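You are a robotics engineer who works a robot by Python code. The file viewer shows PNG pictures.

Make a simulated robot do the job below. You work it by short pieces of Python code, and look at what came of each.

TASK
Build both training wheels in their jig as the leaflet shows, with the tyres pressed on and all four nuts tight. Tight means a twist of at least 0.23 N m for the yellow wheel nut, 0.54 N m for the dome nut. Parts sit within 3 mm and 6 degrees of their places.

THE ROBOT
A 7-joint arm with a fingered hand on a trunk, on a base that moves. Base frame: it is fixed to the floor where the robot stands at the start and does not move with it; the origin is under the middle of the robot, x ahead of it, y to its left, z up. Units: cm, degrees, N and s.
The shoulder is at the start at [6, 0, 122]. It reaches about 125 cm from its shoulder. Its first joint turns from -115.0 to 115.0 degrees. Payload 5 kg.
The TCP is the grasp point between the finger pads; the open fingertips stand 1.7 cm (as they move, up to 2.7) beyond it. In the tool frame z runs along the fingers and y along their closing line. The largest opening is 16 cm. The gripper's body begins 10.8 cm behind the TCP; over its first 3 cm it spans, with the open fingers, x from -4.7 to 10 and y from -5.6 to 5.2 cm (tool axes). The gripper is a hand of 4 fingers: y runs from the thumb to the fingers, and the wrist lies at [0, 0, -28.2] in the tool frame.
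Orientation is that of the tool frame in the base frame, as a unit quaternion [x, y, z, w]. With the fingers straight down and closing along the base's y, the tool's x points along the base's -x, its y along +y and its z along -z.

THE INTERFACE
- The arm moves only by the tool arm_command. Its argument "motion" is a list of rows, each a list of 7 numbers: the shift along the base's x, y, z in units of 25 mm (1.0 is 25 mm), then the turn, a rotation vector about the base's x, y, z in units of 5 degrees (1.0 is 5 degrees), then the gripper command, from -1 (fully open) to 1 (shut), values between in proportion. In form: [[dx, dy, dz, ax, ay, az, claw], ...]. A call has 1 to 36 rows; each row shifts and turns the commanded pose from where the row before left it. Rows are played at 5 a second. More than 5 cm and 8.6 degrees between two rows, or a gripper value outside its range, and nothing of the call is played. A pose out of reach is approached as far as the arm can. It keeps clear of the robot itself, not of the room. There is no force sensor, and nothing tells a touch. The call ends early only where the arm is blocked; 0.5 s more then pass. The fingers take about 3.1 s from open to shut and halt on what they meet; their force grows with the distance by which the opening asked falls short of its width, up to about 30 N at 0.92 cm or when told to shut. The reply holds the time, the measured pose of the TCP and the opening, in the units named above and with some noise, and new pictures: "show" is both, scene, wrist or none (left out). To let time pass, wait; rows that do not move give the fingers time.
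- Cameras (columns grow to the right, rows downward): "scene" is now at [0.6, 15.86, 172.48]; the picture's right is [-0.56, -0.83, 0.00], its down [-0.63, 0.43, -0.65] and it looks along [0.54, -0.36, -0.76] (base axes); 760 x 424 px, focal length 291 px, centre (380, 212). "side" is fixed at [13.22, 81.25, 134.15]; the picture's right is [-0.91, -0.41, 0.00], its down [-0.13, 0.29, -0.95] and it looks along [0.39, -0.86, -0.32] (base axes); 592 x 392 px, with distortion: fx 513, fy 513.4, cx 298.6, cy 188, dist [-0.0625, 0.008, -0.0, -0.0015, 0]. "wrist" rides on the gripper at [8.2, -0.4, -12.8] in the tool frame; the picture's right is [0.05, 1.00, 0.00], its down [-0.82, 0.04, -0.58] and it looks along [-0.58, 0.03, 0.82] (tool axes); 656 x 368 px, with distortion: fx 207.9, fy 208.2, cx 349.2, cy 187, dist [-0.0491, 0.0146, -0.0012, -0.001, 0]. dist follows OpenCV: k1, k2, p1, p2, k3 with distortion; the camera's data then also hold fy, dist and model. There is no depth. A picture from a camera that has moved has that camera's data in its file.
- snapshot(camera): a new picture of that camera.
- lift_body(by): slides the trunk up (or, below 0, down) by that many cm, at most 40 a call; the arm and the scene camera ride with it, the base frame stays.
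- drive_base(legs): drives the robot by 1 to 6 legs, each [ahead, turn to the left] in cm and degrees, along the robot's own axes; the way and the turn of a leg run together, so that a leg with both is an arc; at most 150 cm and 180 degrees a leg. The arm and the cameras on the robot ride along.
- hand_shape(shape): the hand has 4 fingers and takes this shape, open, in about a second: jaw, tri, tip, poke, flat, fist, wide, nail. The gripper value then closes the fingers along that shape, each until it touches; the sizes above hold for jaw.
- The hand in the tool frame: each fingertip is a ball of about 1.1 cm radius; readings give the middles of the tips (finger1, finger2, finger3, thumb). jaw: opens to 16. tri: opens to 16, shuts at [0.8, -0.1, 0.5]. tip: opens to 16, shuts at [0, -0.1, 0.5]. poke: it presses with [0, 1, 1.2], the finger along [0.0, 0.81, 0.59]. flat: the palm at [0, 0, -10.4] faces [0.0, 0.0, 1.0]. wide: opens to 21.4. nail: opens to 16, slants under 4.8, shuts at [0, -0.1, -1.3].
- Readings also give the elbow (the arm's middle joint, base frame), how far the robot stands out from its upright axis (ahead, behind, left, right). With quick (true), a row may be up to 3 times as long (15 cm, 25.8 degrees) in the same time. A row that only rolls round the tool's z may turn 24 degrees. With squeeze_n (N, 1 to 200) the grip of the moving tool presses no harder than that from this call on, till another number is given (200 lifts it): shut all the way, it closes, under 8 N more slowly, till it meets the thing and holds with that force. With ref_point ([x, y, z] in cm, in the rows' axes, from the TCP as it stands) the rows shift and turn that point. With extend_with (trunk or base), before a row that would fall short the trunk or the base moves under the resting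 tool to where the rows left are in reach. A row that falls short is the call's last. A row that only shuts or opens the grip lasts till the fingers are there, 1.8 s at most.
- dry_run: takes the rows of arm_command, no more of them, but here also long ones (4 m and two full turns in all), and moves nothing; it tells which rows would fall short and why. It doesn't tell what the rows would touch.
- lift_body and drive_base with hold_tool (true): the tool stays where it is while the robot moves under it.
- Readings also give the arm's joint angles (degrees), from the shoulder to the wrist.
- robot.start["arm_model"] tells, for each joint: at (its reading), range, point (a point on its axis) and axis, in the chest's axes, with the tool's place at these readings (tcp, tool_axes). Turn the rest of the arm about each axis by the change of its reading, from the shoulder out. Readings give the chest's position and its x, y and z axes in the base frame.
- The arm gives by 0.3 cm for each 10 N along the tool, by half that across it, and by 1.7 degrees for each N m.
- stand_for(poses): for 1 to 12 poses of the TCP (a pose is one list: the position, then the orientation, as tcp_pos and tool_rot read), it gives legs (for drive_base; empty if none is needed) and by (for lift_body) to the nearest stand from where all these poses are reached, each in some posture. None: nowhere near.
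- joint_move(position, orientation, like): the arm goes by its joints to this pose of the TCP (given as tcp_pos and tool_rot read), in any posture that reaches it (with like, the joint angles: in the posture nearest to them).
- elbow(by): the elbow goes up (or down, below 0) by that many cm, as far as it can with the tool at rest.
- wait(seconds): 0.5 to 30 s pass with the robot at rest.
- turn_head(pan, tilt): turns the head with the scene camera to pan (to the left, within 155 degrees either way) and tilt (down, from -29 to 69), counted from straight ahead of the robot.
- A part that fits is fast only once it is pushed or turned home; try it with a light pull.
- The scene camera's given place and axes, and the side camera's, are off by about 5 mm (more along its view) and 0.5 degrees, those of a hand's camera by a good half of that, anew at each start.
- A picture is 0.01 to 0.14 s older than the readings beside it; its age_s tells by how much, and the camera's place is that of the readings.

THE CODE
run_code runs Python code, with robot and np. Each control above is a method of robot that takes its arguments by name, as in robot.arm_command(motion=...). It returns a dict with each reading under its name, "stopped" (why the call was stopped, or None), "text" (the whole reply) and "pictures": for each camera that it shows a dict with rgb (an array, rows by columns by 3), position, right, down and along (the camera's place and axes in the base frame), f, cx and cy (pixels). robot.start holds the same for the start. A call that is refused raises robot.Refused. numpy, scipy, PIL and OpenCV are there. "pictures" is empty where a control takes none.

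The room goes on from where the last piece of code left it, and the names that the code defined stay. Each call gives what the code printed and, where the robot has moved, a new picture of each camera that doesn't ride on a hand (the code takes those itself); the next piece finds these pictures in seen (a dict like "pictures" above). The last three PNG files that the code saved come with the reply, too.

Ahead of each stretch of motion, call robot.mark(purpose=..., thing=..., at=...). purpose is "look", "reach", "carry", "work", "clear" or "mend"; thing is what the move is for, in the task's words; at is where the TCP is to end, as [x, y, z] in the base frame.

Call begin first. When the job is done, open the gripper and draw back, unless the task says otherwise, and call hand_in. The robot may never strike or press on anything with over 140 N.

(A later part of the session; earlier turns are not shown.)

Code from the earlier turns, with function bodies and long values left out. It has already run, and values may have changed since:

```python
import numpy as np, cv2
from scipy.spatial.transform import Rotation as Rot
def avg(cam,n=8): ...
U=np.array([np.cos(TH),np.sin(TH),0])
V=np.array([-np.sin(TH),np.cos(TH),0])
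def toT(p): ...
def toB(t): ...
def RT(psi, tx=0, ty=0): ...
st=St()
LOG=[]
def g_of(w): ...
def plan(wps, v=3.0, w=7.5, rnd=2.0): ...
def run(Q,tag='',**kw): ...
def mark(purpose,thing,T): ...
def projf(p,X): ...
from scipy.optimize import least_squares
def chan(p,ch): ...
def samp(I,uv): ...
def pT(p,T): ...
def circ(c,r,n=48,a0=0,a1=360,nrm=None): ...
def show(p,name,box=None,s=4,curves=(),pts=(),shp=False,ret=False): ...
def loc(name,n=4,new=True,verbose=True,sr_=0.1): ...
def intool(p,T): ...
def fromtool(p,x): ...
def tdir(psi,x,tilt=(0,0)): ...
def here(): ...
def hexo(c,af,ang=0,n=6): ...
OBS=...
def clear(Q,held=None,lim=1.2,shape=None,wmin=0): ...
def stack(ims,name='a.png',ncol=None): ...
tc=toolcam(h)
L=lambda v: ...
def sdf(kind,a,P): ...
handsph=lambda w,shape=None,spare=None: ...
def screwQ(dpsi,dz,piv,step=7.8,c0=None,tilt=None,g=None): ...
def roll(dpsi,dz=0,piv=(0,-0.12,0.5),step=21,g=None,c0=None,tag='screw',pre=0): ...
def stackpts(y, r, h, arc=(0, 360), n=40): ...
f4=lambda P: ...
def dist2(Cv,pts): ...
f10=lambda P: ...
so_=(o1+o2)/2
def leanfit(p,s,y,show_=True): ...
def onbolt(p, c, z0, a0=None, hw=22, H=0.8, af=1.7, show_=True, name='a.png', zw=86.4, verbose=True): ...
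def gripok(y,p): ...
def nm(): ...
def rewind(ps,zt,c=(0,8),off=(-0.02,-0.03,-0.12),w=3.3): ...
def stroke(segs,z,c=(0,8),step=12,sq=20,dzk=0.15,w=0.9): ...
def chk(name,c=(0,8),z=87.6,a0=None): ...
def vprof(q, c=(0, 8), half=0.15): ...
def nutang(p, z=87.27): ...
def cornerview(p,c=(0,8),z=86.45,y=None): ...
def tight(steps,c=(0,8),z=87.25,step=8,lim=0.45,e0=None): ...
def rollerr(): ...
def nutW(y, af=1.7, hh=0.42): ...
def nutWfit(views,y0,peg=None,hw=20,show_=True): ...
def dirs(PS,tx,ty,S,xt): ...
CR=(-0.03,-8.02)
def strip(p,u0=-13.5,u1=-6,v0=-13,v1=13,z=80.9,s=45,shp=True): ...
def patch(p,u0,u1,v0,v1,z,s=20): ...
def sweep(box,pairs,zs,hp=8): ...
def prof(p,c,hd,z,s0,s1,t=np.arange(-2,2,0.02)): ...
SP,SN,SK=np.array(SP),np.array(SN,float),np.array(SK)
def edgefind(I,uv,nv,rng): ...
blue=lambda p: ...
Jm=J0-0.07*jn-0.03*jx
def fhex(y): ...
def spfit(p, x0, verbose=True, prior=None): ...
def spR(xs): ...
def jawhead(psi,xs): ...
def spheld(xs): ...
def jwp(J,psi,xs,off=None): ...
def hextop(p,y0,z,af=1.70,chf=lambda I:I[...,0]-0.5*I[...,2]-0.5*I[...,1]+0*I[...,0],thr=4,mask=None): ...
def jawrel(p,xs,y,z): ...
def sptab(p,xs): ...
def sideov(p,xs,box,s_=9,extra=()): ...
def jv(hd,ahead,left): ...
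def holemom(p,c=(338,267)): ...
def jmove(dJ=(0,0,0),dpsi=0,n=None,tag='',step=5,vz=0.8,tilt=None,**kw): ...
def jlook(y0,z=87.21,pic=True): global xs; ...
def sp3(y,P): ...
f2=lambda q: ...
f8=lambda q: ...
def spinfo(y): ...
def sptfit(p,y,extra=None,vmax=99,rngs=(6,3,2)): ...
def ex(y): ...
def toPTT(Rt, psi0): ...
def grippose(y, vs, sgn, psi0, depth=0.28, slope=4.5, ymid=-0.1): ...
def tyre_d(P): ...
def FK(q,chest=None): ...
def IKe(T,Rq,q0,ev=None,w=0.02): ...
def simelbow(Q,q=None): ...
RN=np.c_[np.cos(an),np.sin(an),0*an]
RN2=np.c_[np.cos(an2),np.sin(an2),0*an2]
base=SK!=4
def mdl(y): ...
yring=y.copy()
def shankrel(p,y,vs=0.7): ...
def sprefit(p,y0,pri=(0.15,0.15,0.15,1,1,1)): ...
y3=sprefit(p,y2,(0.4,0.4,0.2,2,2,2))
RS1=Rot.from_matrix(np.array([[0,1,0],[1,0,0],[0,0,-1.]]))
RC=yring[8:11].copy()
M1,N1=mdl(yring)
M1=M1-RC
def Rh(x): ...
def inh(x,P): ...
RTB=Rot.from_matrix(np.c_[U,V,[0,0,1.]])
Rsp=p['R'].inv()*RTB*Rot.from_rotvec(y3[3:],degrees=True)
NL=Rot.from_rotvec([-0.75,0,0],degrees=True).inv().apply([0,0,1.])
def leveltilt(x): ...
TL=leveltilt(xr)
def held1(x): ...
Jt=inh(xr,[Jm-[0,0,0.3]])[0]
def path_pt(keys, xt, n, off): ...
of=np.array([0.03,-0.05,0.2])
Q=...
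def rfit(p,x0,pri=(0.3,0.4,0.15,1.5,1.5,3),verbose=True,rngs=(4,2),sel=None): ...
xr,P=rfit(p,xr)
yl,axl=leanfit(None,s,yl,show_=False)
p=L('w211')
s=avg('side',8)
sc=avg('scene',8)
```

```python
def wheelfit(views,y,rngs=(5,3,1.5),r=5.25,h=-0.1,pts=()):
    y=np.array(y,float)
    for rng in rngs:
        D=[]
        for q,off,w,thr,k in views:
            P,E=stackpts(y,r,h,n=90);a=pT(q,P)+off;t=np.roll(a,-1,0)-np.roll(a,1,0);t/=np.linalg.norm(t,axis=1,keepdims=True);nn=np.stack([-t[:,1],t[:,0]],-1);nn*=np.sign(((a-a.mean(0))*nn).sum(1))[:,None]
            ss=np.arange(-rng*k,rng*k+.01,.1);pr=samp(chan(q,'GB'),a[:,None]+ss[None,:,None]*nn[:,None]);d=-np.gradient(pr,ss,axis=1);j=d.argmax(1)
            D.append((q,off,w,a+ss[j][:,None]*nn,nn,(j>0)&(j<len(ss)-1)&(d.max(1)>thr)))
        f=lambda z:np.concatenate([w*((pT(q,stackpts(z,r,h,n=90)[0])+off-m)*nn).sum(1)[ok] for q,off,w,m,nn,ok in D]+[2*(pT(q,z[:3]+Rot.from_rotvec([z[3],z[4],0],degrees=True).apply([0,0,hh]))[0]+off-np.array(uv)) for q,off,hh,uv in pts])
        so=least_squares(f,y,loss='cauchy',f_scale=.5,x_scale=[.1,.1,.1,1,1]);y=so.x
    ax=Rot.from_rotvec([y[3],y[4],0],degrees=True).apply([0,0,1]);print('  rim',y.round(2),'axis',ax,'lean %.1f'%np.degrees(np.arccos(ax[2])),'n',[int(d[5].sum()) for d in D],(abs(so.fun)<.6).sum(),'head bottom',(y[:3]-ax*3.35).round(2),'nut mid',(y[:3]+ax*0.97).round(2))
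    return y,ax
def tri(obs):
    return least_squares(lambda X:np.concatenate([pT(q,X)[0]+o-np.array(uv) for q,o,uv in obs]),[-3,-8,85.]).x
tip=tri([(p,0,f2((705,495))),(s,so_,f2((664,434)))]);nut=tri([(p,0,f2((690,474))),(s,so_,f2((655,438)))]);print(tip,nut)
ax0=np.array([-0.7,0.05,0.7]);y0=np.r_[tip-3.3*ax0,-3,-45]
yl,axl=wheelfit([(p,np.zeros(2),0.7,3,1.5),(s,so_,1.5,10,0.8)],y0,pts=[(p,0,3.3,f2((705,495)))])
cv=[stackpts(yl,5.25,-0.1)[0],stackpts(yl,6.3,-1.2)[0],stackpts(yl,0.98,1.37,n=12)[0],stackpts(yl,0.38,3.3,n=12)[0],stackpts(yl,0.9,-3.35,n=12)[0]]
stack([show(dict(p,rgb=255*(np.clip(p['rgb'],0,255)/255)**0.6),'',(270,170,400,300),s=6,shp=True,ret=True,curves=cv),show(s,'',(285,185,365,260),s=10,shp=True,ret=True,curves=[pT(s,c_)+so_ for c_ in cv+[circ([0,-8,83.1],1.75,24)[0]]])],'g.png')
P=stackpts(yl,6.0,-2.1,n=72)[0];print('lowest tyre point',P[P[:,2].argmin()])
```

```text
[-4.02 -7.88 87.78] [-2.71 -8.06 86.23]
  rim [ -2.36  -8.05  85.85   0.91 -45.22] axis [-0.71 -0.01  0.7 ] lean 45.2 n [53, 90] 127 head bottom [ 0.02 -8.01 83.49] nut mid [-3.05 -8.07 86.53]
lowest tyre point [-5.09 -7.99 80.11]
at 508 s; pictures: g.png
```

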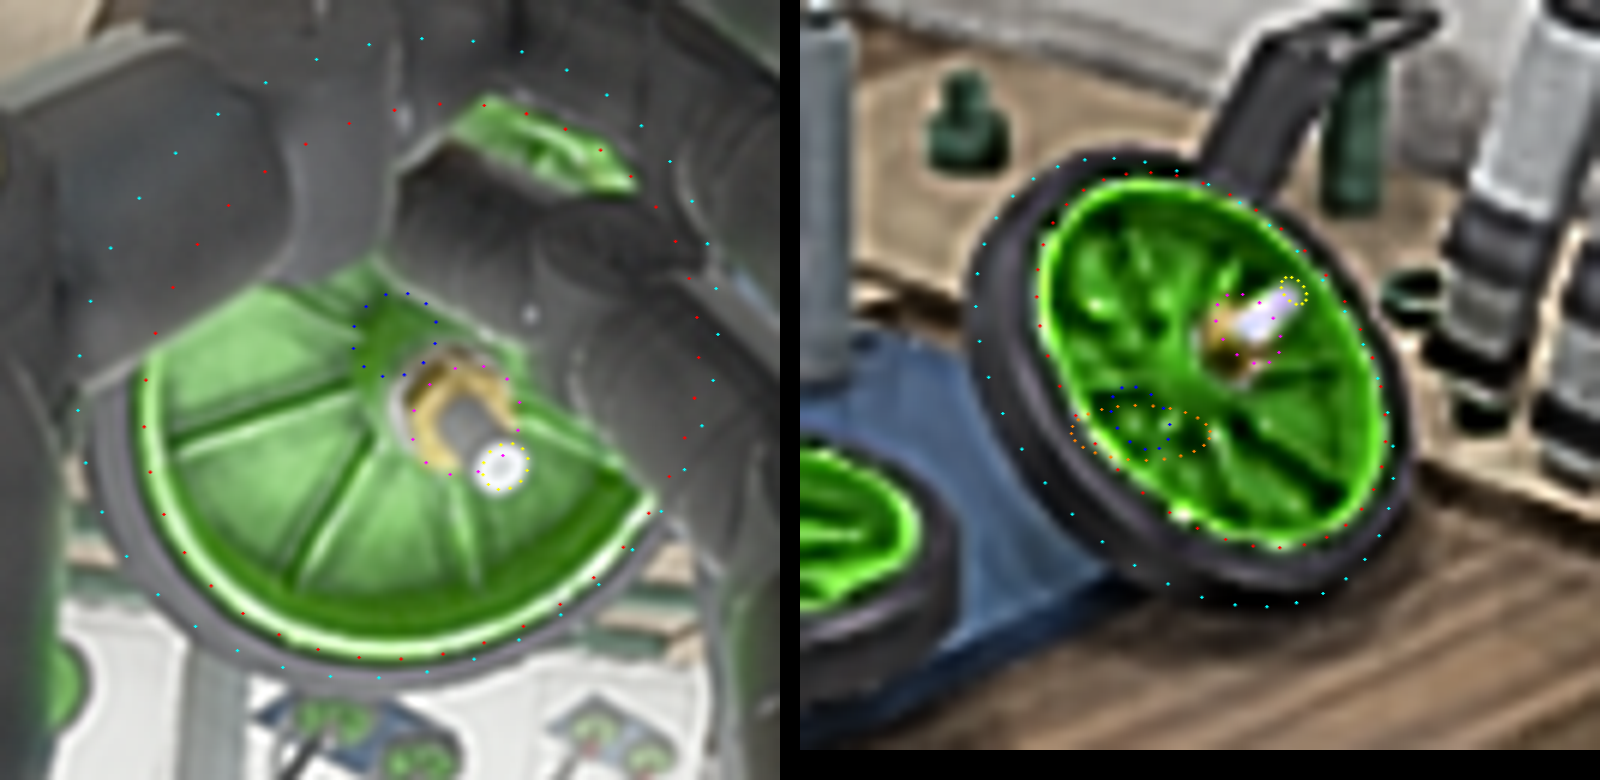

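```python
def rimc(th):
    a=np.radians(th);c=np.array([-1.48+1.35*np.cos(a)-2.55*np.sin(a),-8.03,83.1+1.35*np.sin(a)+2.55*np.cos(a)])
    return c+np.array([0.13,0,0.2])*max(0,1-th/25.)
def vpose(th,ax_=2.65,gap=0.0,tl=None):
    a=np.radians(th);c=rimc(th)+ax_*np.array([-np.sin(a),0,np.cos(a)])+(0.97+gap)*np.array([-np.cos(a),0,-np.sin(a)]);t=(0,-(th if tl is None else tl))
    return c-tdir(0,(0,-0.02,0.5),t),t
print(rimc(45.2),yl[:3])
of=np.array([-0.05,0,0.22])
T1,t1=vpose(45,5.3,0.45,38);T2,t2=vpose(45,2.65,0.45,38)
Q=plan([(here()+[-0.3,0.8,2.2],17,None,(-2,-22)),(T1-of,0,None,t1)],v=1.5,w=6)
Rl=Rot.from_rotvec([yl[3],yl[4],0],degrees=True)
def wheel_d(P):
    d=Rl.inv().apply(P-yl[:3]);r=np.hypot(d[:,0],d[:,1]);cyl=lambda R_,h0,h1:np.hypot(np.maximum(r-R_,0),np.maximum(np.maximum(d[:,2]-h1,h0-d[:,2]),0))
    return np.minimum(np.minimum(cyl(6.2,-2.4,0),cyl(1.0,0,1.37)),cyl(0.5,0,3.3))
def wclear(Q,of=0,w=0.3):
    o=[]
    for q in Q:
        S=handsph(w);P=toT(toB(q[:3]+of)+RT(*q[3:6]).apply(S[:,:3]));o.append((wheel_d(P)-S[:,3]).min())
    return np.round(o,2)
Q2=np.array([np.r_[T1+(T2-T1)*a-of,0,t1,1.0] for a in(0.3,0.6,0.85,1)])
Q3=np.array([np.r_[vpose(th,tl=th*0.85)[0]-of,0,vpose(th,tl=th*0.85)[1],1.0] for th in np.arange(44,-1,-4.)])
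print(wclear(Q,of),wclear(Q2,of));print(simelbow(np.vstack([Q,Q2,Q3])))
OBS['whlR']=('cyl',[0,-8,0.1,80]);OBS['boltR']=OBS['ynutR']=OBS['hubR']=OBS['whlR'];clear(np.vstack([Q,Q2,Q3]))
```

```text
[-2.34 -8.03 85.85] [-2.36 -8.05 85.85]
[3.15 2.98 2.53 1.88 1.36 1.   1.03 1.15] [0.68 0.26 0.17 0.18]
(array([-17.5, -15.5, -13.1, -11.3,  -9.8,  -8.3,  -7.3,  -6.8,  -6.8,  -6.8,  -6.9,  -6.9,  -6.6,  -6.1,  -5.8,  -5.6,  -5.7,  -6.1,  -6.6,  -7.1,  -7.5,
        -7.9,  -8.1,  -8.3]), array([ 40.,  41.,  12., 116., -18.,  25., -86.]))
  clear: {}
at 508 s; pictures: none, as the robot has not moved
```

```python
mark('mend','right wheel and bolt',vpose(0)[0])
run(Q,'to bolt')
p=loc(nm(),n=6);s=avg('side',8)
yl,axl=wheelfit([(p,np.zeros(2),0.7,3,1.5),(s,so_,1.5,10,0.6)],yl,rngs=(3,1.5))
print('bolt tip in tool',intool(p,yl[:3]+3.3*axl),'push point',intool(p,yl[:3]+2.65*axl),st.last['fingertips'])
cv=[stackpts(yl,5.25,-0.1)[0],stackpts(yl,0.98,1.37,n=12)[0],stackpts(yl,0.38,3.3,n=12)[0]]
stack([show(dict(p,rgb=255*(np.clip(p['rgb'],0,255)/255)**0.7),'',(220,50,460,290),s=3.2,ret=True,curves=cv),show(s,'',(285,175,375,260),s=9,shp=True,ret=True)],'g.png')
```

```text
to bolt t 510.4 T [-7.42 -7.96 89.06] err [-0.08  0.05  0.28] rot [-0.28  0.13  0.17] w 0.0 j7 -88.9 
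  settled after 2
 loc w212 n 97 med 0.20 dv [ 0.04 -0.01  0.07  0.   -0.07 -0.02] sd [0.02 0.03 0.02] tool [-7.25 -8.04 89.08] off [ 0.09 -0.03  0.3 ] roff [-0.21  0.04  0.14]
  rim [ -2.29  -8.13  85.78   0.72 -44.24] axis [-0.7  -0.01  0.72] lean 44.2 n [42, 75] 111 head bottom [ 0.04 -8.09 83.38] nut mid [-2.97 -8.14 86.48]
bolt tip in tool [-1.52 -0.13  2.37] push point [-1.59 -0.12  3.01] [[3.01, 0.18, 0.54], [0.05, 1.22, 0.84], [-3.03, 0.25, 0.5], [-0.02, -0.58, 0.32]]
at 512 s; pictures: scene, side, g.png
```

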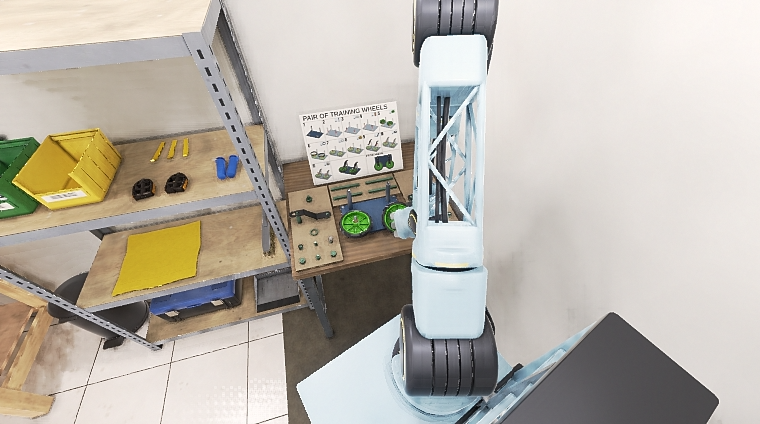

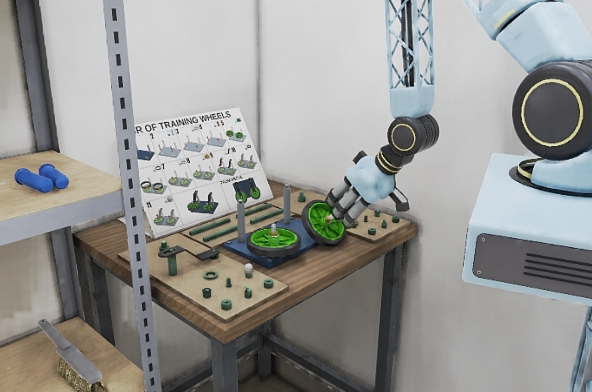

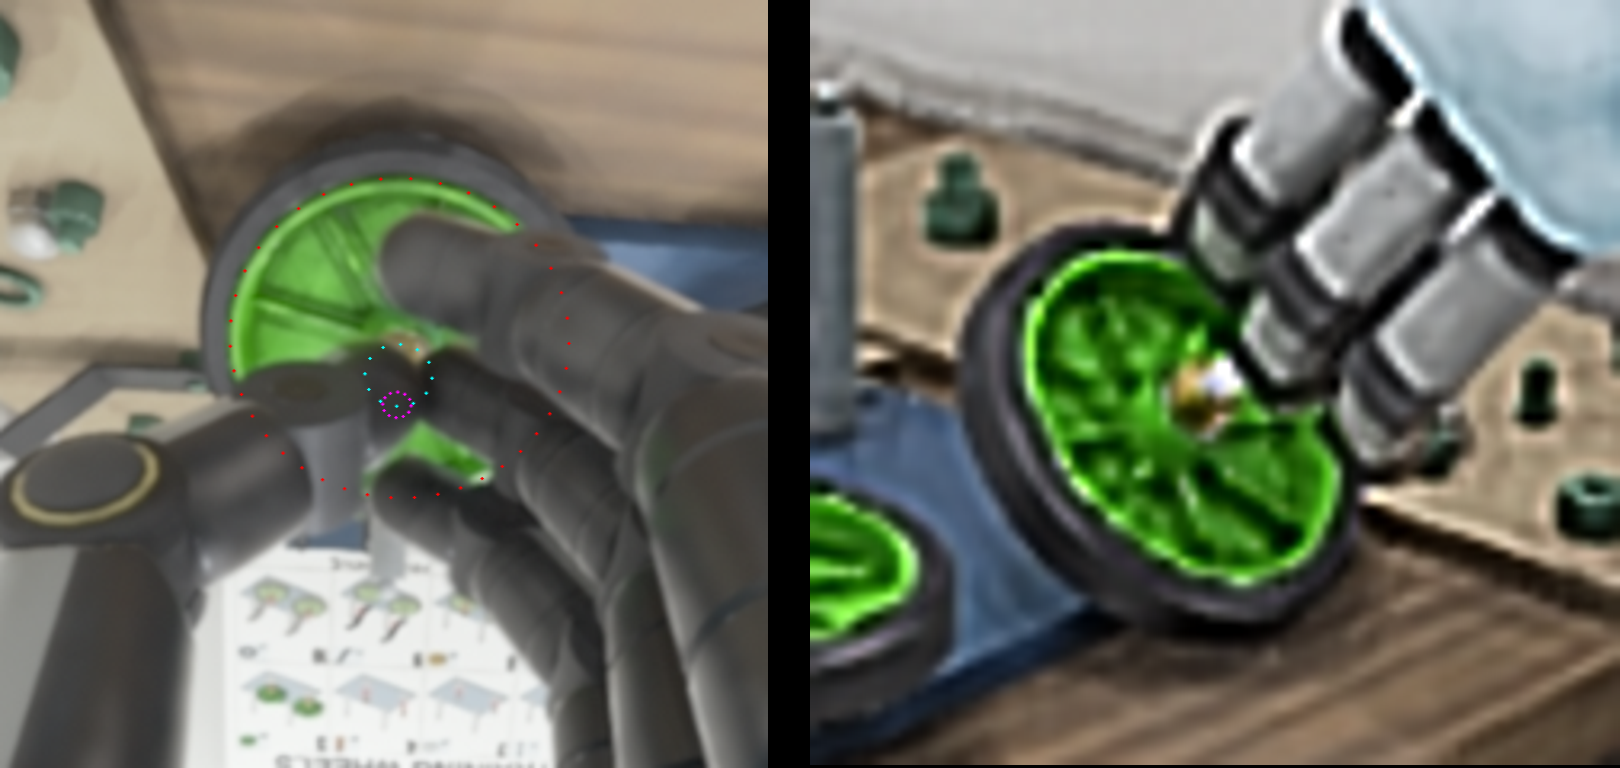

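```python
g_=g_of(0.15);of=np.array([0.05,0.0,0.28])
Q2=np.array([np.r_[here(),0,t1,g_]]*2+[np.r_[T1+(T2-T1)*a-of+[0,-0.05,0],0,t1,g_] for a in(0.25,0.55,0.85,1)])
run(Q2,'behind bolt',squeeze_n=8);print(st.last['fingertips'])
Q3=np.array([np.r_[vpose(th,tl=th*0.85,gap=-0.08)[0]-of+[0,0.05,0],0,vpose(th,tl=th*0.85)[1],g_] for th in (44,41,37,33,29,26,24)])
run(Q3,'hinge')
p=loc(nm(),n=6);s=avg('side',8)
yl,axl=wheelfit([(p,np.zeros(2),0.7,3,1.5),(s,so_,1.5,10,0.6)],np.r_[rimc(24),0,-24],rngs=(5,3,1.5));print(rimc(24))
print('push point',intool(p,yl[:3]+2.65*axl),st.last['fingertips'])
cv=[stackpts(yl,5.25,-0.1)[0],stackpts(yl,0.98,1.37,n=12)[0],stackpts(yl,0.38,3.3,n=12)[0]]
stack([show(dict(p,rgb=255*(np.clip(p['rgb'],0,255)/255)**0.7),'',(220,50,460,290),s=3.2,ret=True,curves=cv),show(s,'',(285,175,375,260),s=9,shp=True,ret=True,curves=[pT(s,cv[0])+so_])],'g.png')
```

```text
behind bolt t 520.8 T [-5.71 -8.02 87.03] err [-0.15  0.04  0.19] rot [-0.33 -0.02  0.02] w 0.0 j7 -88.8 
[[3.01, 0.43, 0.46], [-0.07, 1.32, 0.93], [-2.99, 0.31, 0.41], [-0.01, -0.98, 0.35]]
hinge t 522.7 T [-3.44 -7.94 88.55] err [-0.05  0.02  0.32] rot [-0.08 -0.05  0.14] w 0.0 j7 -80.1 
 loc w213 n 93 med 0.11 dv [ 0.04 -0.01 -0.03 -0.03  0.03  0.06] sd [0.02 0.02 0.02] tool [-3.34 -8.03 88.52] off [ 0.06 -0.07  0.28] roff [-0.08 -0.07  0.28]
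  rim [ -1.22  -7.77  86.    -5.65 -24.22] axis [-0.41  0.1   0.91] lean 24.9 n [39, 61] 90 head bottom [ 0.15 -8.09 82.96] nut mid [-1.62 -7.68 86.88]
[-1.28 -8.03 85.99]
push point [-0.93  0.51  0.47] [[2.95, 0.37, 0.53], [-0.07, 1.32, 0.93], [-3.03, 0.4, 0.55], [-0.01, -0.81, 0.41]]
at 523 s; pictures: scene, side, g.png
```

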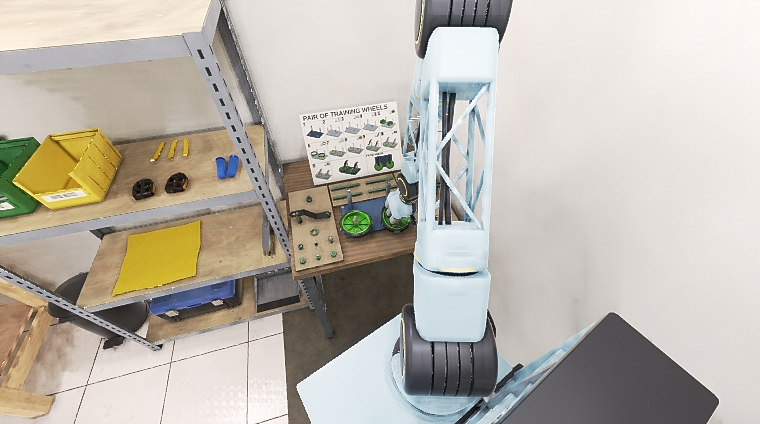

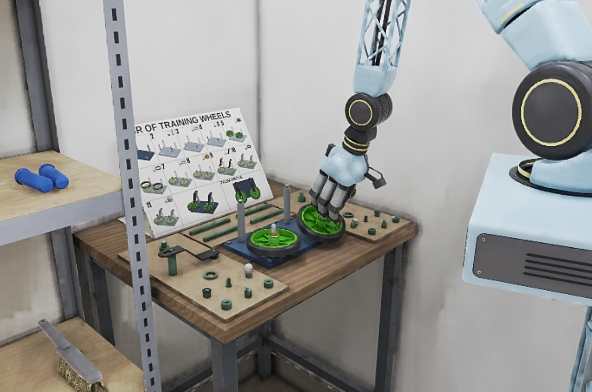

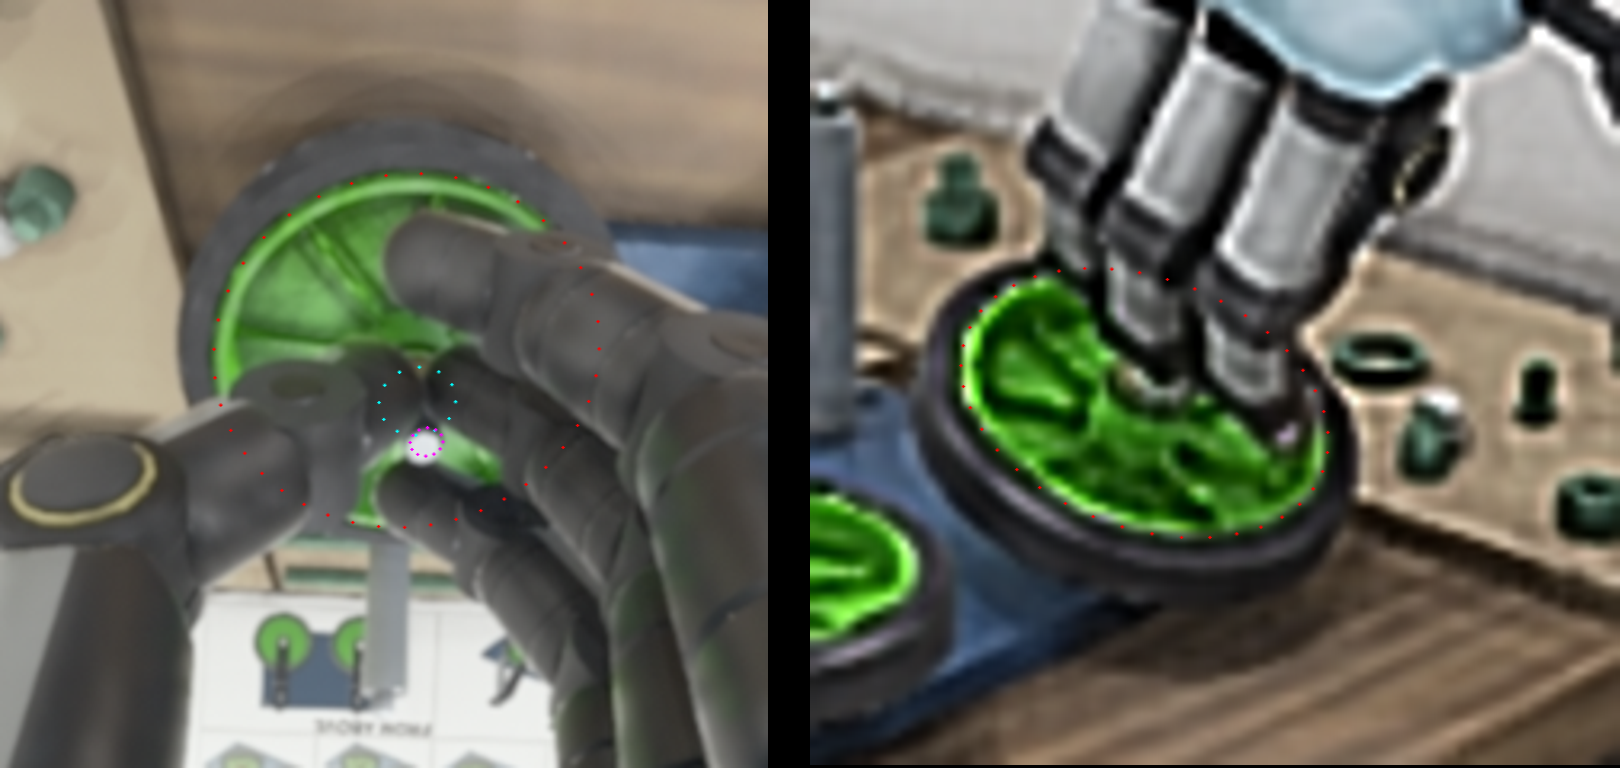

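```python
of=np.array([0.06,-0.05,0.28])
Q3=np.array([np.r_[vpose(th,tl=th*0.85,gap=-0.02)[0]-of+[0,dv,0],0,vpose(th,tl=th*0.85)[1],g_] for th,dv in ((22,-0.25),(19,-0.42),(16,-0.45),(13,-0.45),(11,-0.45))])
run(Q3,'hinge')
def wl(y0):
    global p,s,yl,axl
    p=loc(nm(),n=6);s=avg('side',8)
    yl,axl=wheelfit([(p,np.zeros(2),0.7,3,1.5),(s,so_,1.5,10,0.6)],y0,rngs=(6,3,1.5))
    print('push point',intool(p,yl[:3]+2.65*axl),st.last['fingertips'])
    cv=[stackpts(yl,5.25,-0.1)[0],stackpts(yl,0.98,1.37,n=12)[0],stackpts(yl,0.38,3.3,n=12)[0]]
    stack([show(dict(p,rgb=255*(np.clip(p['rgb'],0,255)/255)**0.7),'',(220,50,460,290),s=3.2,ret=True,curves=cv),show(s,'',(285,175,375,260),s=9,shp=True,ret=True,curves=[pT(s,cv[0])+so_])],'g.png')
wl(np.r_[rimc(11),0,-11]);print(rimc(11))
```

```text
hinge t 524.2 T [-2.33 -8.39 88.85] err [-0.18  0.02  0.24] rot [0.31 0.22 0.19] w 0.0 j7 -79.9 
  settled after 2
 loc w214 n 152 med 0.18 dv [ 0.04 -0.04 -0.11 -0.07 -0.09 -0.01] sd [0.02 0.02 0.01] tool [-2.12 -8.42 88.91] off [ 0.02 -0.01  0.31] roff [0.33 0.04 0.22]
  rim [ -0.49  -8.09  86.25   0.66 -12.31] axis [-0.21 -0.01  0.98] lean 12.3 n [37, 66] 94 head bottom [ 0.22 -8.05 82.97] nut mid [-0.7  -8.1  87.19]
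push point [-1.04  0.3   0.25] [[3.02, 0.34, 0.51], [-0.07, 1.32, 0.93], [-3.07, 0.35, 0.54], [-0.01, -0.81, 0.41]]
[-0.57 -8.03 85.97]
at 526 s; pictures: scene, side, g.png
```

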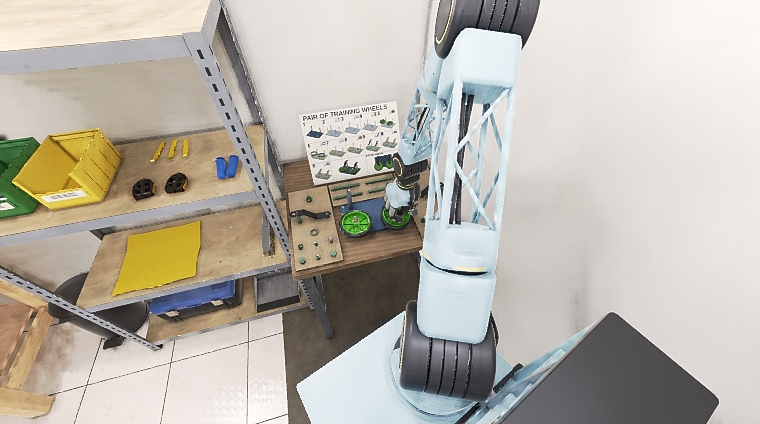

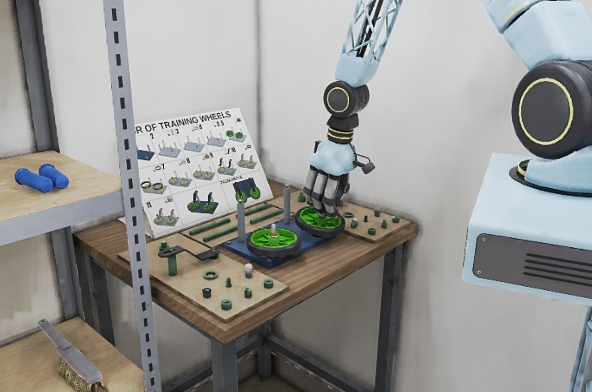

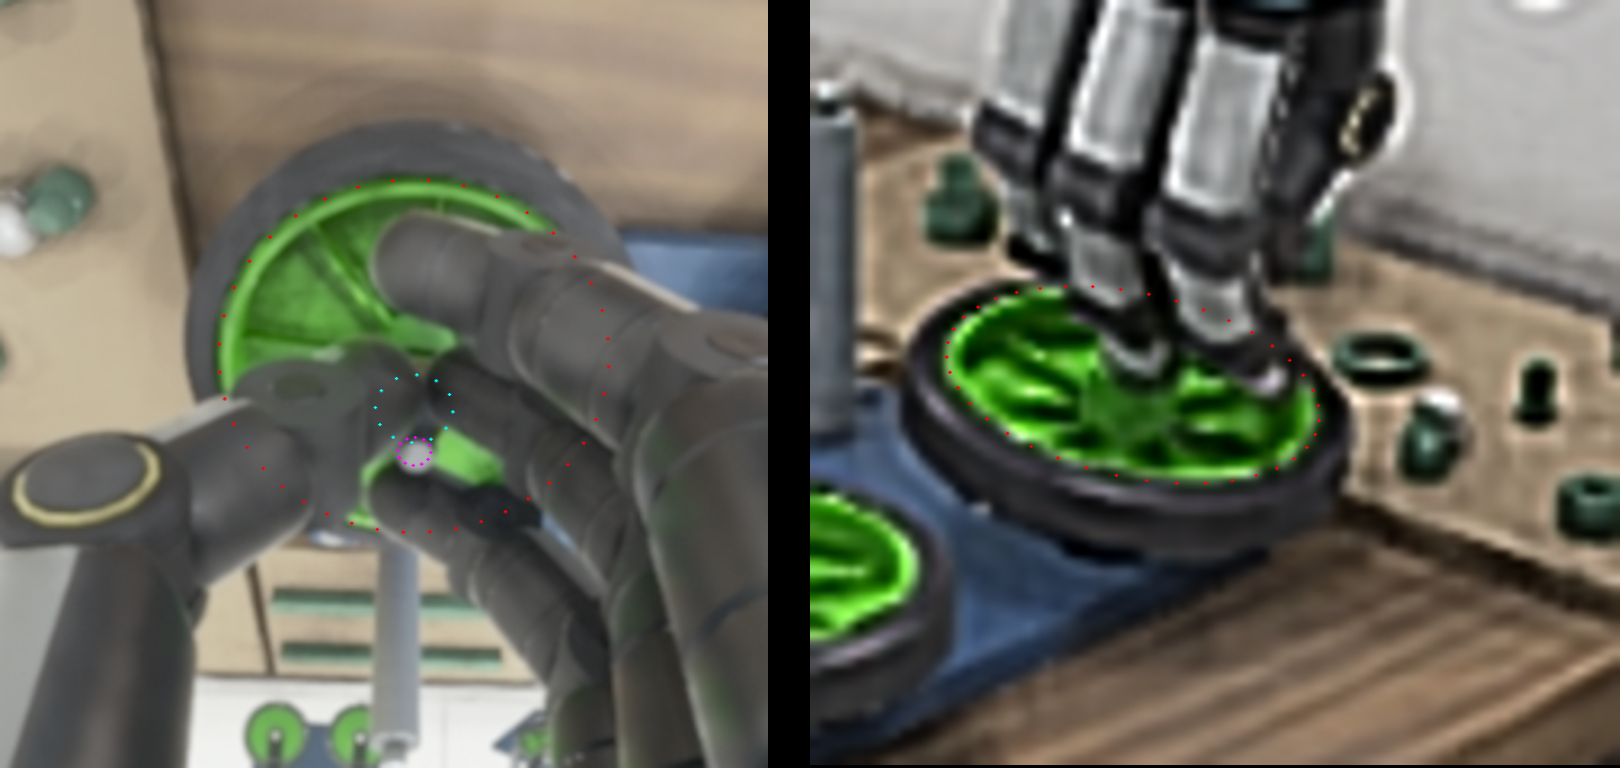

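```python
T=here()
Q=np.array([np.r_[T+[-0.25,0,-0.03],0,0,-11,g_],np.r_[T+[-0.55,0,-0.1],0,0,-13,g_],np.r_[T+[-0.8,0,-0.15],0,0,-15,g_]])
run(Q,'ease')
wl(np.r_[rimc(18),0,-18])
```

```text
ease t 529.4 T [-3.14 -8.39 88.73] err [-0.19  0.02  0.27] rot [0.06 0.23 0.19] w 0.0 j7 -78.7 
 loc w215 n 126 med 0.18 dv [-0.02 -0.01 -0.02 -0.03 -0.06 -0.04] sd [0.02 0.02 0.02] tool [-2.94 -8.46 88.75] off [ 0.01 -0.05  0.3 ] roff [0.04 0.24 0.25]
  rim [ -0.77  -8.07  85.96   0.51 -14.99] axis [-0.26 -0.01  0.97] lean 15.0 n [35, 66] 91 head bottom [ 0.09 -8.04 82.72] nut mid [-1.02 -8.07 86.89]
push point [-1.37  0.36  0.61] [[2.95, 0.46, 0.59], [-0.03, 1.49, 0.91], [-2.98, 0.54, 0.61], [-0.01, -0.81, 0.41]]
at 531 s; pictures: scene, side, g.png
```

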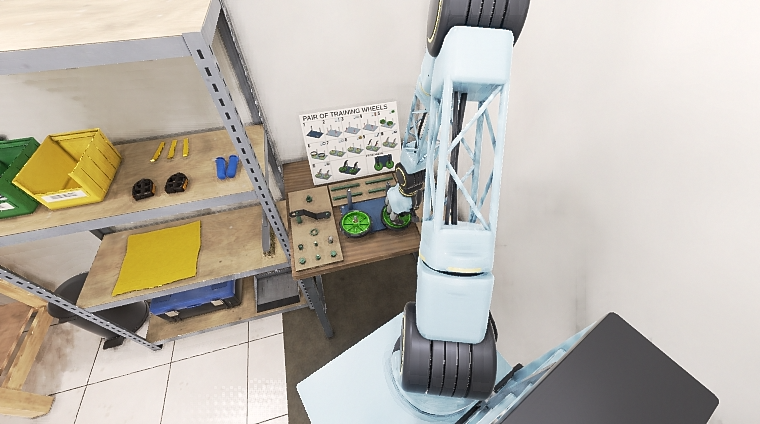

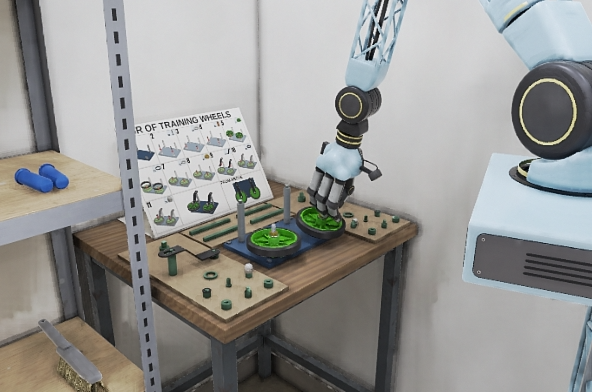

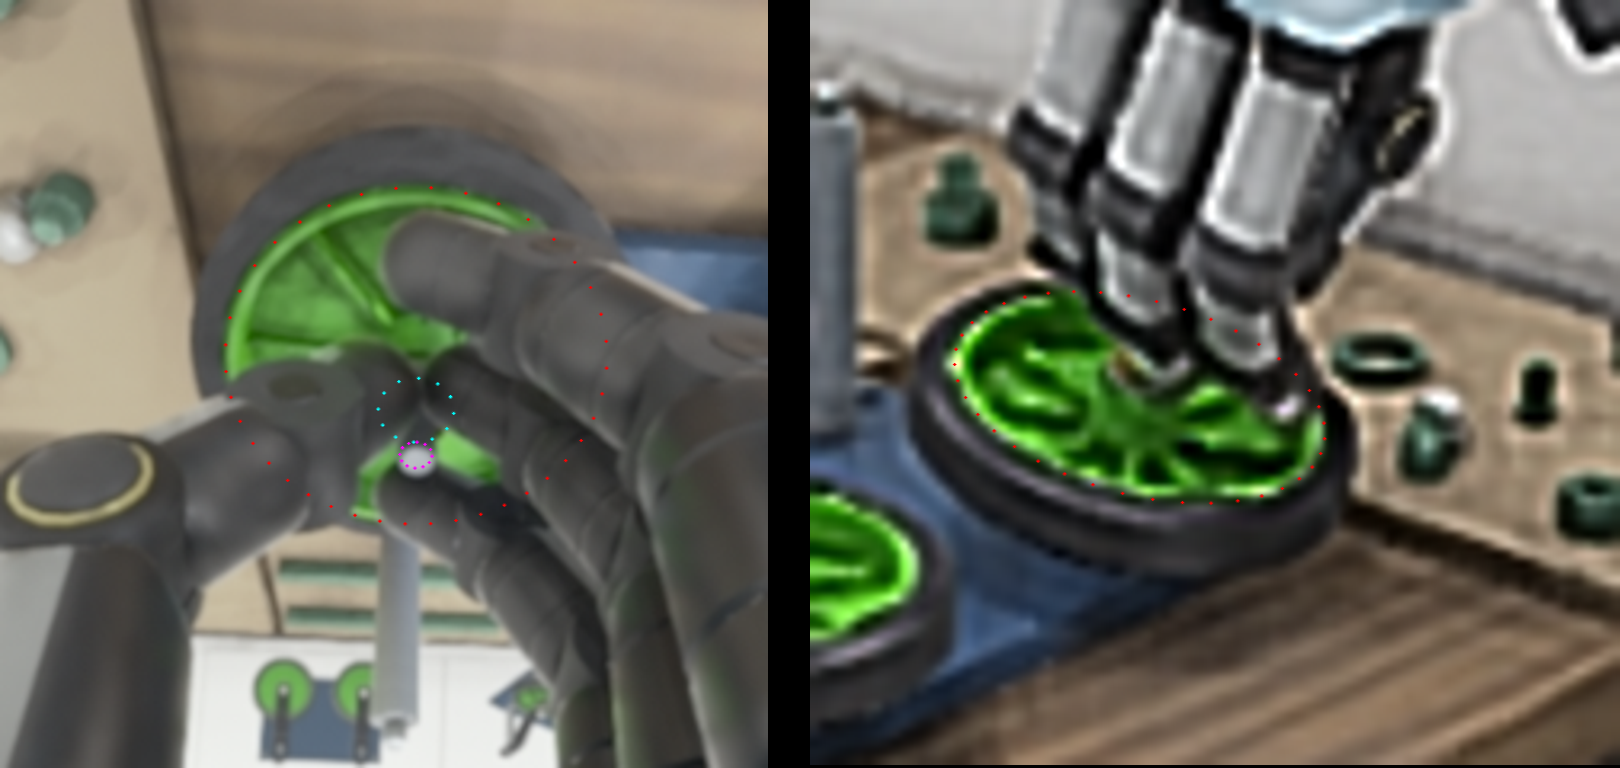

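```python
T=here()
Q=np.array([np.r_[T+[du,0.02,dz],0,0,ty,g_] for du,dz,ty in((0.3,0.03,-14),(0.6,0.05,-12),(0.85,0.03,-10),(1.1,0.0,-8),(1.3,-0.03,-6))])
run(Q,'hinge')
wl(np.r_[rimc(5),0,-5])
```

```text
hinge t 534.6 T [-1.8  -8.3  88.63] err [-0.15  0.09  0.2 ] rot [-0.08  0.06  0.08] w 0.0 j7 -79.7 
  settled after 2
 loc w216 n 164 med 0.12 dv [-0.05  0.   -0.07 -0.04  0.02  0.03] sd [0.02 0.02 0.01] tool [-1.59 -8.44 88.61] off [ 0.06 -0.05  0.19] roff [-0.04 -0.08  0.18]
  rim [-0.07 -8.11 85.79  0.08 -2.31] axis [-0.04 -0.    1.  ] lean 2.3 n [34, 69] 97 head bottom [ 0.06 -8.11 82.44] nut mid [-0.11 -8.12 86.76]
push point [-1.38  0.32  0.32] [[2.95, 0.46, 0.59], [-0.04, 1.38, 0.85], [-3.07, 0.42, 0.5], [-0.01, -0.81, 0.41]]
at 537 s; pictures: scene, side, g.png
```

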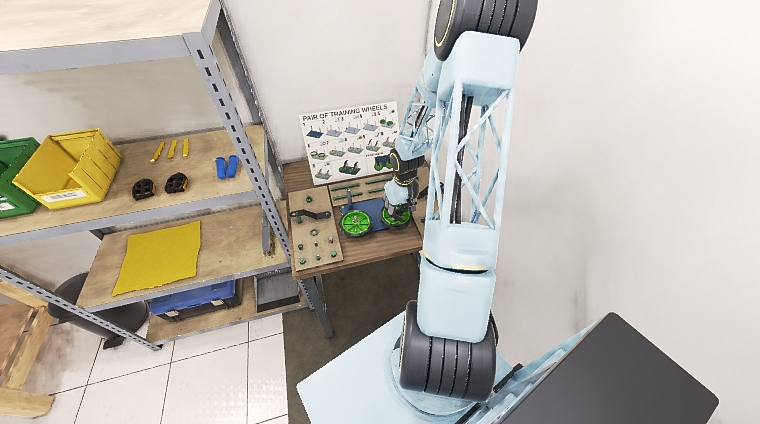

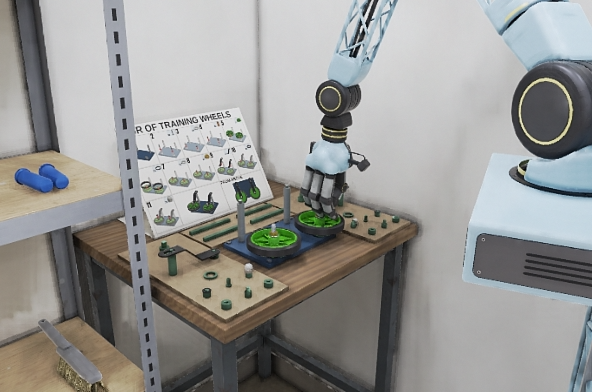

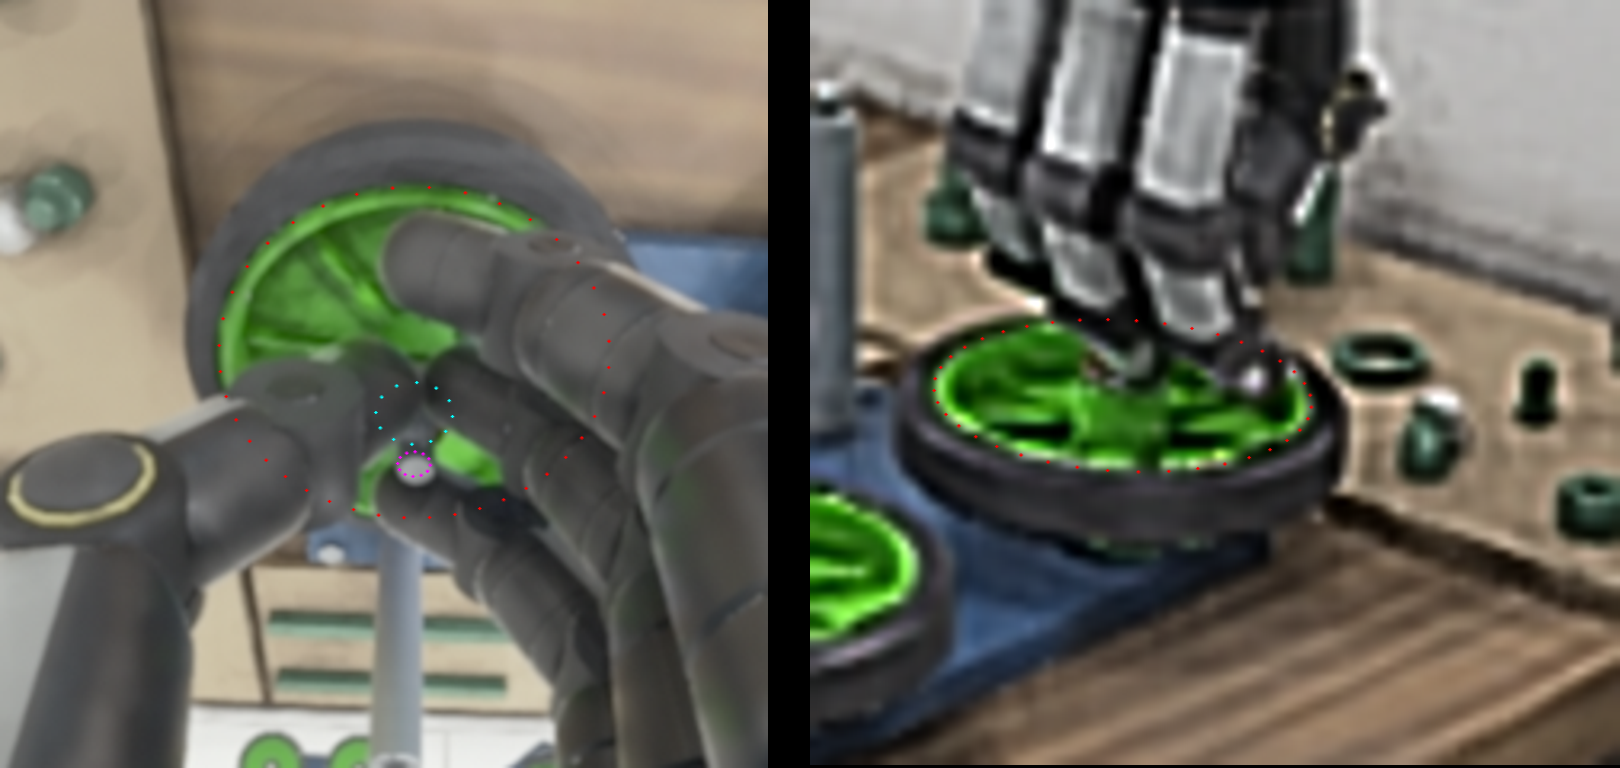

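```python
for tag,P_,R_,g,r in LOG:
    if 325<r['t']<392:
        e=np.degrees((Rot.from_quat(r['tool_rot'])*R_.inv()).as_rotvec());Rt=(RTB.inv()*R_).as_matrix();psi=np.degrees(np.arctan2(-Rt[1,0],-Rt[0,0]));t=r['fingertips']
        print('%5.1f %-8s cmd'%(r['t'],tag[:8]),toT(P_).round(2),'z %.2f'%r['tcp_pos'][2],'psi %4.0f'%psi,'tx %.0f'%np.degrees(np.arcsin(-Rt[2,1])),'w %.1f'%(8*(1-g)),'e %.2f'%e[2],t[0][1],t[1],t[3])
```

```text
326.4 screw    cmd [ 0.04  8.08 87.98] z 87.98 psi  132 tx -0 w 0.9 e -0.23 1.21 [0.03, 1.74, 0.7] [0.03, -1.84, 0.37]
331.1 rewind   cmd [ 0.04  8.03 87.87] z 87.98 psi   75 tx -0 w 3.3 e 0.24 2.62 [-0.01, 2.66, 0.7] [-0.05, -2.96, 0.5]
334.9 screw    cmd [-0.05  8.04 87.87] z 88.02 psi  -45 tx -0 w 0.9 e -0.08 1.12 [-0.01, 1.81, 0.69] [0.1, -1.75, 0.43]
337.1 screw    cmd [-0.02  8.11 87.87] z 88.03 psi -135 tx -0 w 0.9 e -0.13 1.33 [-0.01, 1.81, 0.69] [0.03, -1.82, 0.46]
339.6 screw    cmd [ 0.05  8.08 87.87] z 88.15 psi  135 tx -0 w 0.9 e -0.24 1.33 [-0.01, 1.81, 0.69] [0.03, -1.82, 0.46]
344.5 rewind   cmd [ 0.06  8.03 87.71] z 87.59 psi   77 tx -0 w 3.3 e 0.08 2.74 [-0.02, 2.67, 0.67] [0.01, -2.93, 0.43]
347.6 screw    cmd [ 0.02  8.01 87.71] z 88.39 psi   17 tx -0 w 0.5 e 0.03 1.15 [0.02, 1.73, 0.52] [0.04, -1.53, 0.44]
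349.0 grip     cmd [ 0.02  8.01 87.71] z 87.69 psi   17 tx -0 w 3.6 e 0.03 2.79 [0.01, 2.85, 0.48] [-0.03, -3.04, 0.34]
349.7 seat     cmd [-0.05  8.06 87.5 ] z 87.70 psi   17 tx -2 w 3.6 e 0.03 2.79 [0.01, 2.85, 0.48] [-0.03, -3.04, 0.34]
351.6 grip     cmd [-0.05  8.06 87.5 ] z 88.13 psi   17 tx -2 w 1.0 e 0.02 0.94 [0.05, 1.98, 0.73] [0.05, -1.24, 0.15]
353.3 screw    cmd [-0.09  8.07 87.5 ] z 88.05 psi  -13 tx -2 w 1.0 e 0.16 1.35 [0.05, 1.98, 0.73] [0.0, -1.57, 0.25]
354.5 grip     cmd [-0.09  8.07 87.5 ] z 87.48 psi  -13 tx -2 w 3.2 e 0.16 2.59 [0.02, 2.58, 0.58] [0.01, -2.83, 0.39]
355.2 seat     cmd [-0.09  8.05 88.  ] z 88.17 psi  -13 tx -0 w 3.2 e -0.06 2.59 [0.02, 2.58, 0.58] [0.01, -2.83, 0.39]
356.9 grip     cmd [-0.09  8.05 88.  ] z 88.29 psi  -13 tx -0 w 0.9 e 0.19 1.16 [0.07, 1.86, 0.59] [0.02, -1.66, 0.33]
359.1 screw    cmd [-0.11  8.08 88.  ] z 88.34 psi  -48 tx -0 w 0.9 e -0.07 1.38 [0.07, 1.86, 0.59] [0.05, -1.71, 0.37]
360.6 screw    cmd [-0.11  8.11 88.  ] z 88.33 psi  -83 tx -0 w 0.9 e 0.23 1.18 [0.02, 1.83, 0.6] [-0.03, -1.57, 0.32]
361.6 grip     cmd [-0.11  8.11 88.  ] z 87.99 psi  -83 tx -0 w 3.2 e 0.23 2.66 [-0.02, 2.58, 0.69] [-0.02, -2.84, 0.41]
362.7 rewind   cmd [-0.19  8.16 87.88] z 87.96 psi  -63 tx -0 w 3.2 e 0.06 2.66 [-0.02, 2.58, 0.69] [-0.02, -2.84, 0.41]
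364.3 grip     cmd [-0.19  8.16 87.78] z 88.36 psi  -63 tx -0 w 0.9 e 0.06 1.1 [0.04, 1.93, 0.72] [-0.03, -1.46, 0.25]
365.6 screw    cmd [-0.19  8.17 87.78] z 88.33 psi  -75 tx -0 w 0.9 e -0.02 1.31 [0.02, 1.78, 0.64] [0.01, -1.61, 0.3]
366.7 screw    cmd [-0.19  8.18 87.78] z 88.34 psi  -87 tx -0 w 0.9 e 0.35 1.19 [-0.03, 1.92, 0.69] [0.01, -1.61, 0.3]
367.7 screw    cmd [-0.19  8.19 87.78] z 88.35 psi  -99 tx -0 w 0.9 e 0.23 1.19 [-0.04, 2.03, 0.78] [0.01, -1.61, 0.3]
368.7 grip     cmd [-0.19  8.19 87.78] z 87.75 psi  -99 tx -0 w 3.2 e 0.13 2.58 [-0.05, 2.79, 0.51] [0.05, -2.9, 0.32]
371.7 reach    cmd [ -8.5 -19.   92.5] z 92.56 psi -102 tx -3 w 3.2 e -0.15 2.58 [-0.05, 2.79, 0.51] [0.05, -2.9, 0.32]
372.6 shape    cmd [ -8.5 -19.   92.5] z 92.56 psi -102 tx -3 w 16.0 e -0.15 11.64 [0.01, 8.91, 0.75] [0.07, -9.01, 0.56]
376.1 reach    cmd [ -8.94 -25.49  83.31] z 83.29 psi -102 tx -3 w 3.2 e -0.15 12.13 [-0.03, 2.38, -1.21] [0.08, -3.3, -1.3]
377.5 touch    cmd [ -8.92 -25.51  80.92] z 81.17 psi -102 tx -3 w 3.2 e -0.15 12.16 [0.01, 2.66, -1.21] [-0.04, -2.88, -1.3]
379.4 grip     cmd [ -8.92 -25.51  80.92] z 81.14 psi -102 tx -3 w 1.2 e -0.25 11.33 [-0.05, 1.57, -1.23] [0.02, -2.07, -1.34]
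380.8 slide    cmd [ -9.37 -27.13  81.12] z 81.39 psi -102 tx -5 w 1.2 e -0.09 10.82 [-0.05, 1.57, -1.23] [0.02, -2.07, -1.34]
382.9 grip     cmd [ -9.37 -27.13  81.12] z 81.38 psi -102 tx -5 w 3.2 e -0.09 12.43 [0.03, 2.62, -1.15] [0.0, -2.94, -1.35]
384.9 reach    cmd [ -9.39 -26.38  81.7 ] z 81.71 psi  -70 tx -4 w 2.9 e -0.02 12.43 [0.06, 2.46, -1.29] [0.02, -2.83, -1.41]
385.8 touch    cmd [ -9.59 -26.37  80.82] z 80.89 psi  -68 tx -3 w 2.9 e -0.14 12.43 [0.06, 2.46, -1.29] [0.02, -2.83, -1.41]
387.9 grip     cmd [ -9.59 -26.37  80.82] z 81.16 psi  -68 tx -3 w 0.0 e -0.30 11.22 [0.03, 1.35, -1.2] [0.01, -1.81, -1.36]
389.6 lift     cmd [ -9.59 -26.37  85.62] z 85.68 psi  -68 tx -3 w 0.0 e -0.14 10.09 [0.03, 1.35, -1.2] [0.01, -1.84, -1.42]
at 537 s; pictures: none, as the robot has not moved
```

```python
T=here();of=np.array([0.04,-0.05,0.2])
mark('reach','right yellow wheel nut',[0,-8,87.7])
TN=(-4.5,0)
def pinchT(c,zb,psi,tilt=TN,of=None): return np.array([c[0],c[1],zb])-tdir(psi,(0,-0.05,0.52),tilt)-(st.off if of is None else of)
Q=np.array([np.r_[T+[0.15,0,0.05],0,0,-5,g_of(1.2)],np.r_[T+[0.25,0.1,0.1],0,0,-4,g_of(2.4)],np.r_[T+[0.3,0.15,0.1],0,-1,-3,g_of(3.0)],np.r_[T+[0.8,0.25,0.1],-2,-2.5,-1.5,g_of(3.0)],np.r_[pinchT(CR,88.2,-5,of=of),-5,TN,g_of(3.0)]])
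run(Q,'open')
OBS['whlR']=('cyl',[0,-8,6.3,85.85]);OBS['boltR']=('cyl',[0,-8,0.5,89.1]);OBS['ynutR']=('cyl',[0,-8,1.07,87.3]);OBS['hubR']=('cyl',[0,-8,1.35,86.2])
p,y,im=chk(nm(),CR,87.22,a0=None);s=avg('side',8);print(st.last['fingertips'])
yl,axl=wheelfit([(p,np.zeros(2),0.7,3,1.5),(s,so_,1.5,10,0.6)],[0,-8,85.84,0,0],rngs=(3,1.5))
stack([cv2.resize(im,(330,330)),cornerview(p,y=y,z=86.45),show(p,'',(300,110,400,200),s=6,shp=True,ret=True,curves=[hexo([0,-8.02,87.21],1.7,y[1],2)])],'g.png')
```

```text
open t 538.3 T [-0.05 -7.87 88.76] err [0.02 0.09 0.24] rot [ 0.19 -0.09 -0.05] w 2.92 j7 -81.9 
w217 psi -5 tool z 88.73 off [0.13 0.02 0.21] roll err -0.09 f2 [-0.06, 2.53, 0.68] th [0.01, -2.75, 0.35] hand ang 55
  nut top 87.24 ang 48.8 axis [ 0.05 -7.99] in tool [ 0.01 -0.2   1.88] cost 429
[[2.97, 2.53, 0.58], [-0.06, 2.53, 0.68], [-2.96, 2.49, 0.7], [0.01, -2.75, 0.35]]
  rim [-0.07 -8.01 85.85 -0.41 -1.72] axis [-0.03  0.01  1.  ] lean 1.8 n [58, 75] 124 head bottom [ 0.03 -8.03 82.5 ] nut mid [-0.1  -8.   86.82]
at 538 s; pictures: scene, side, g.png
```

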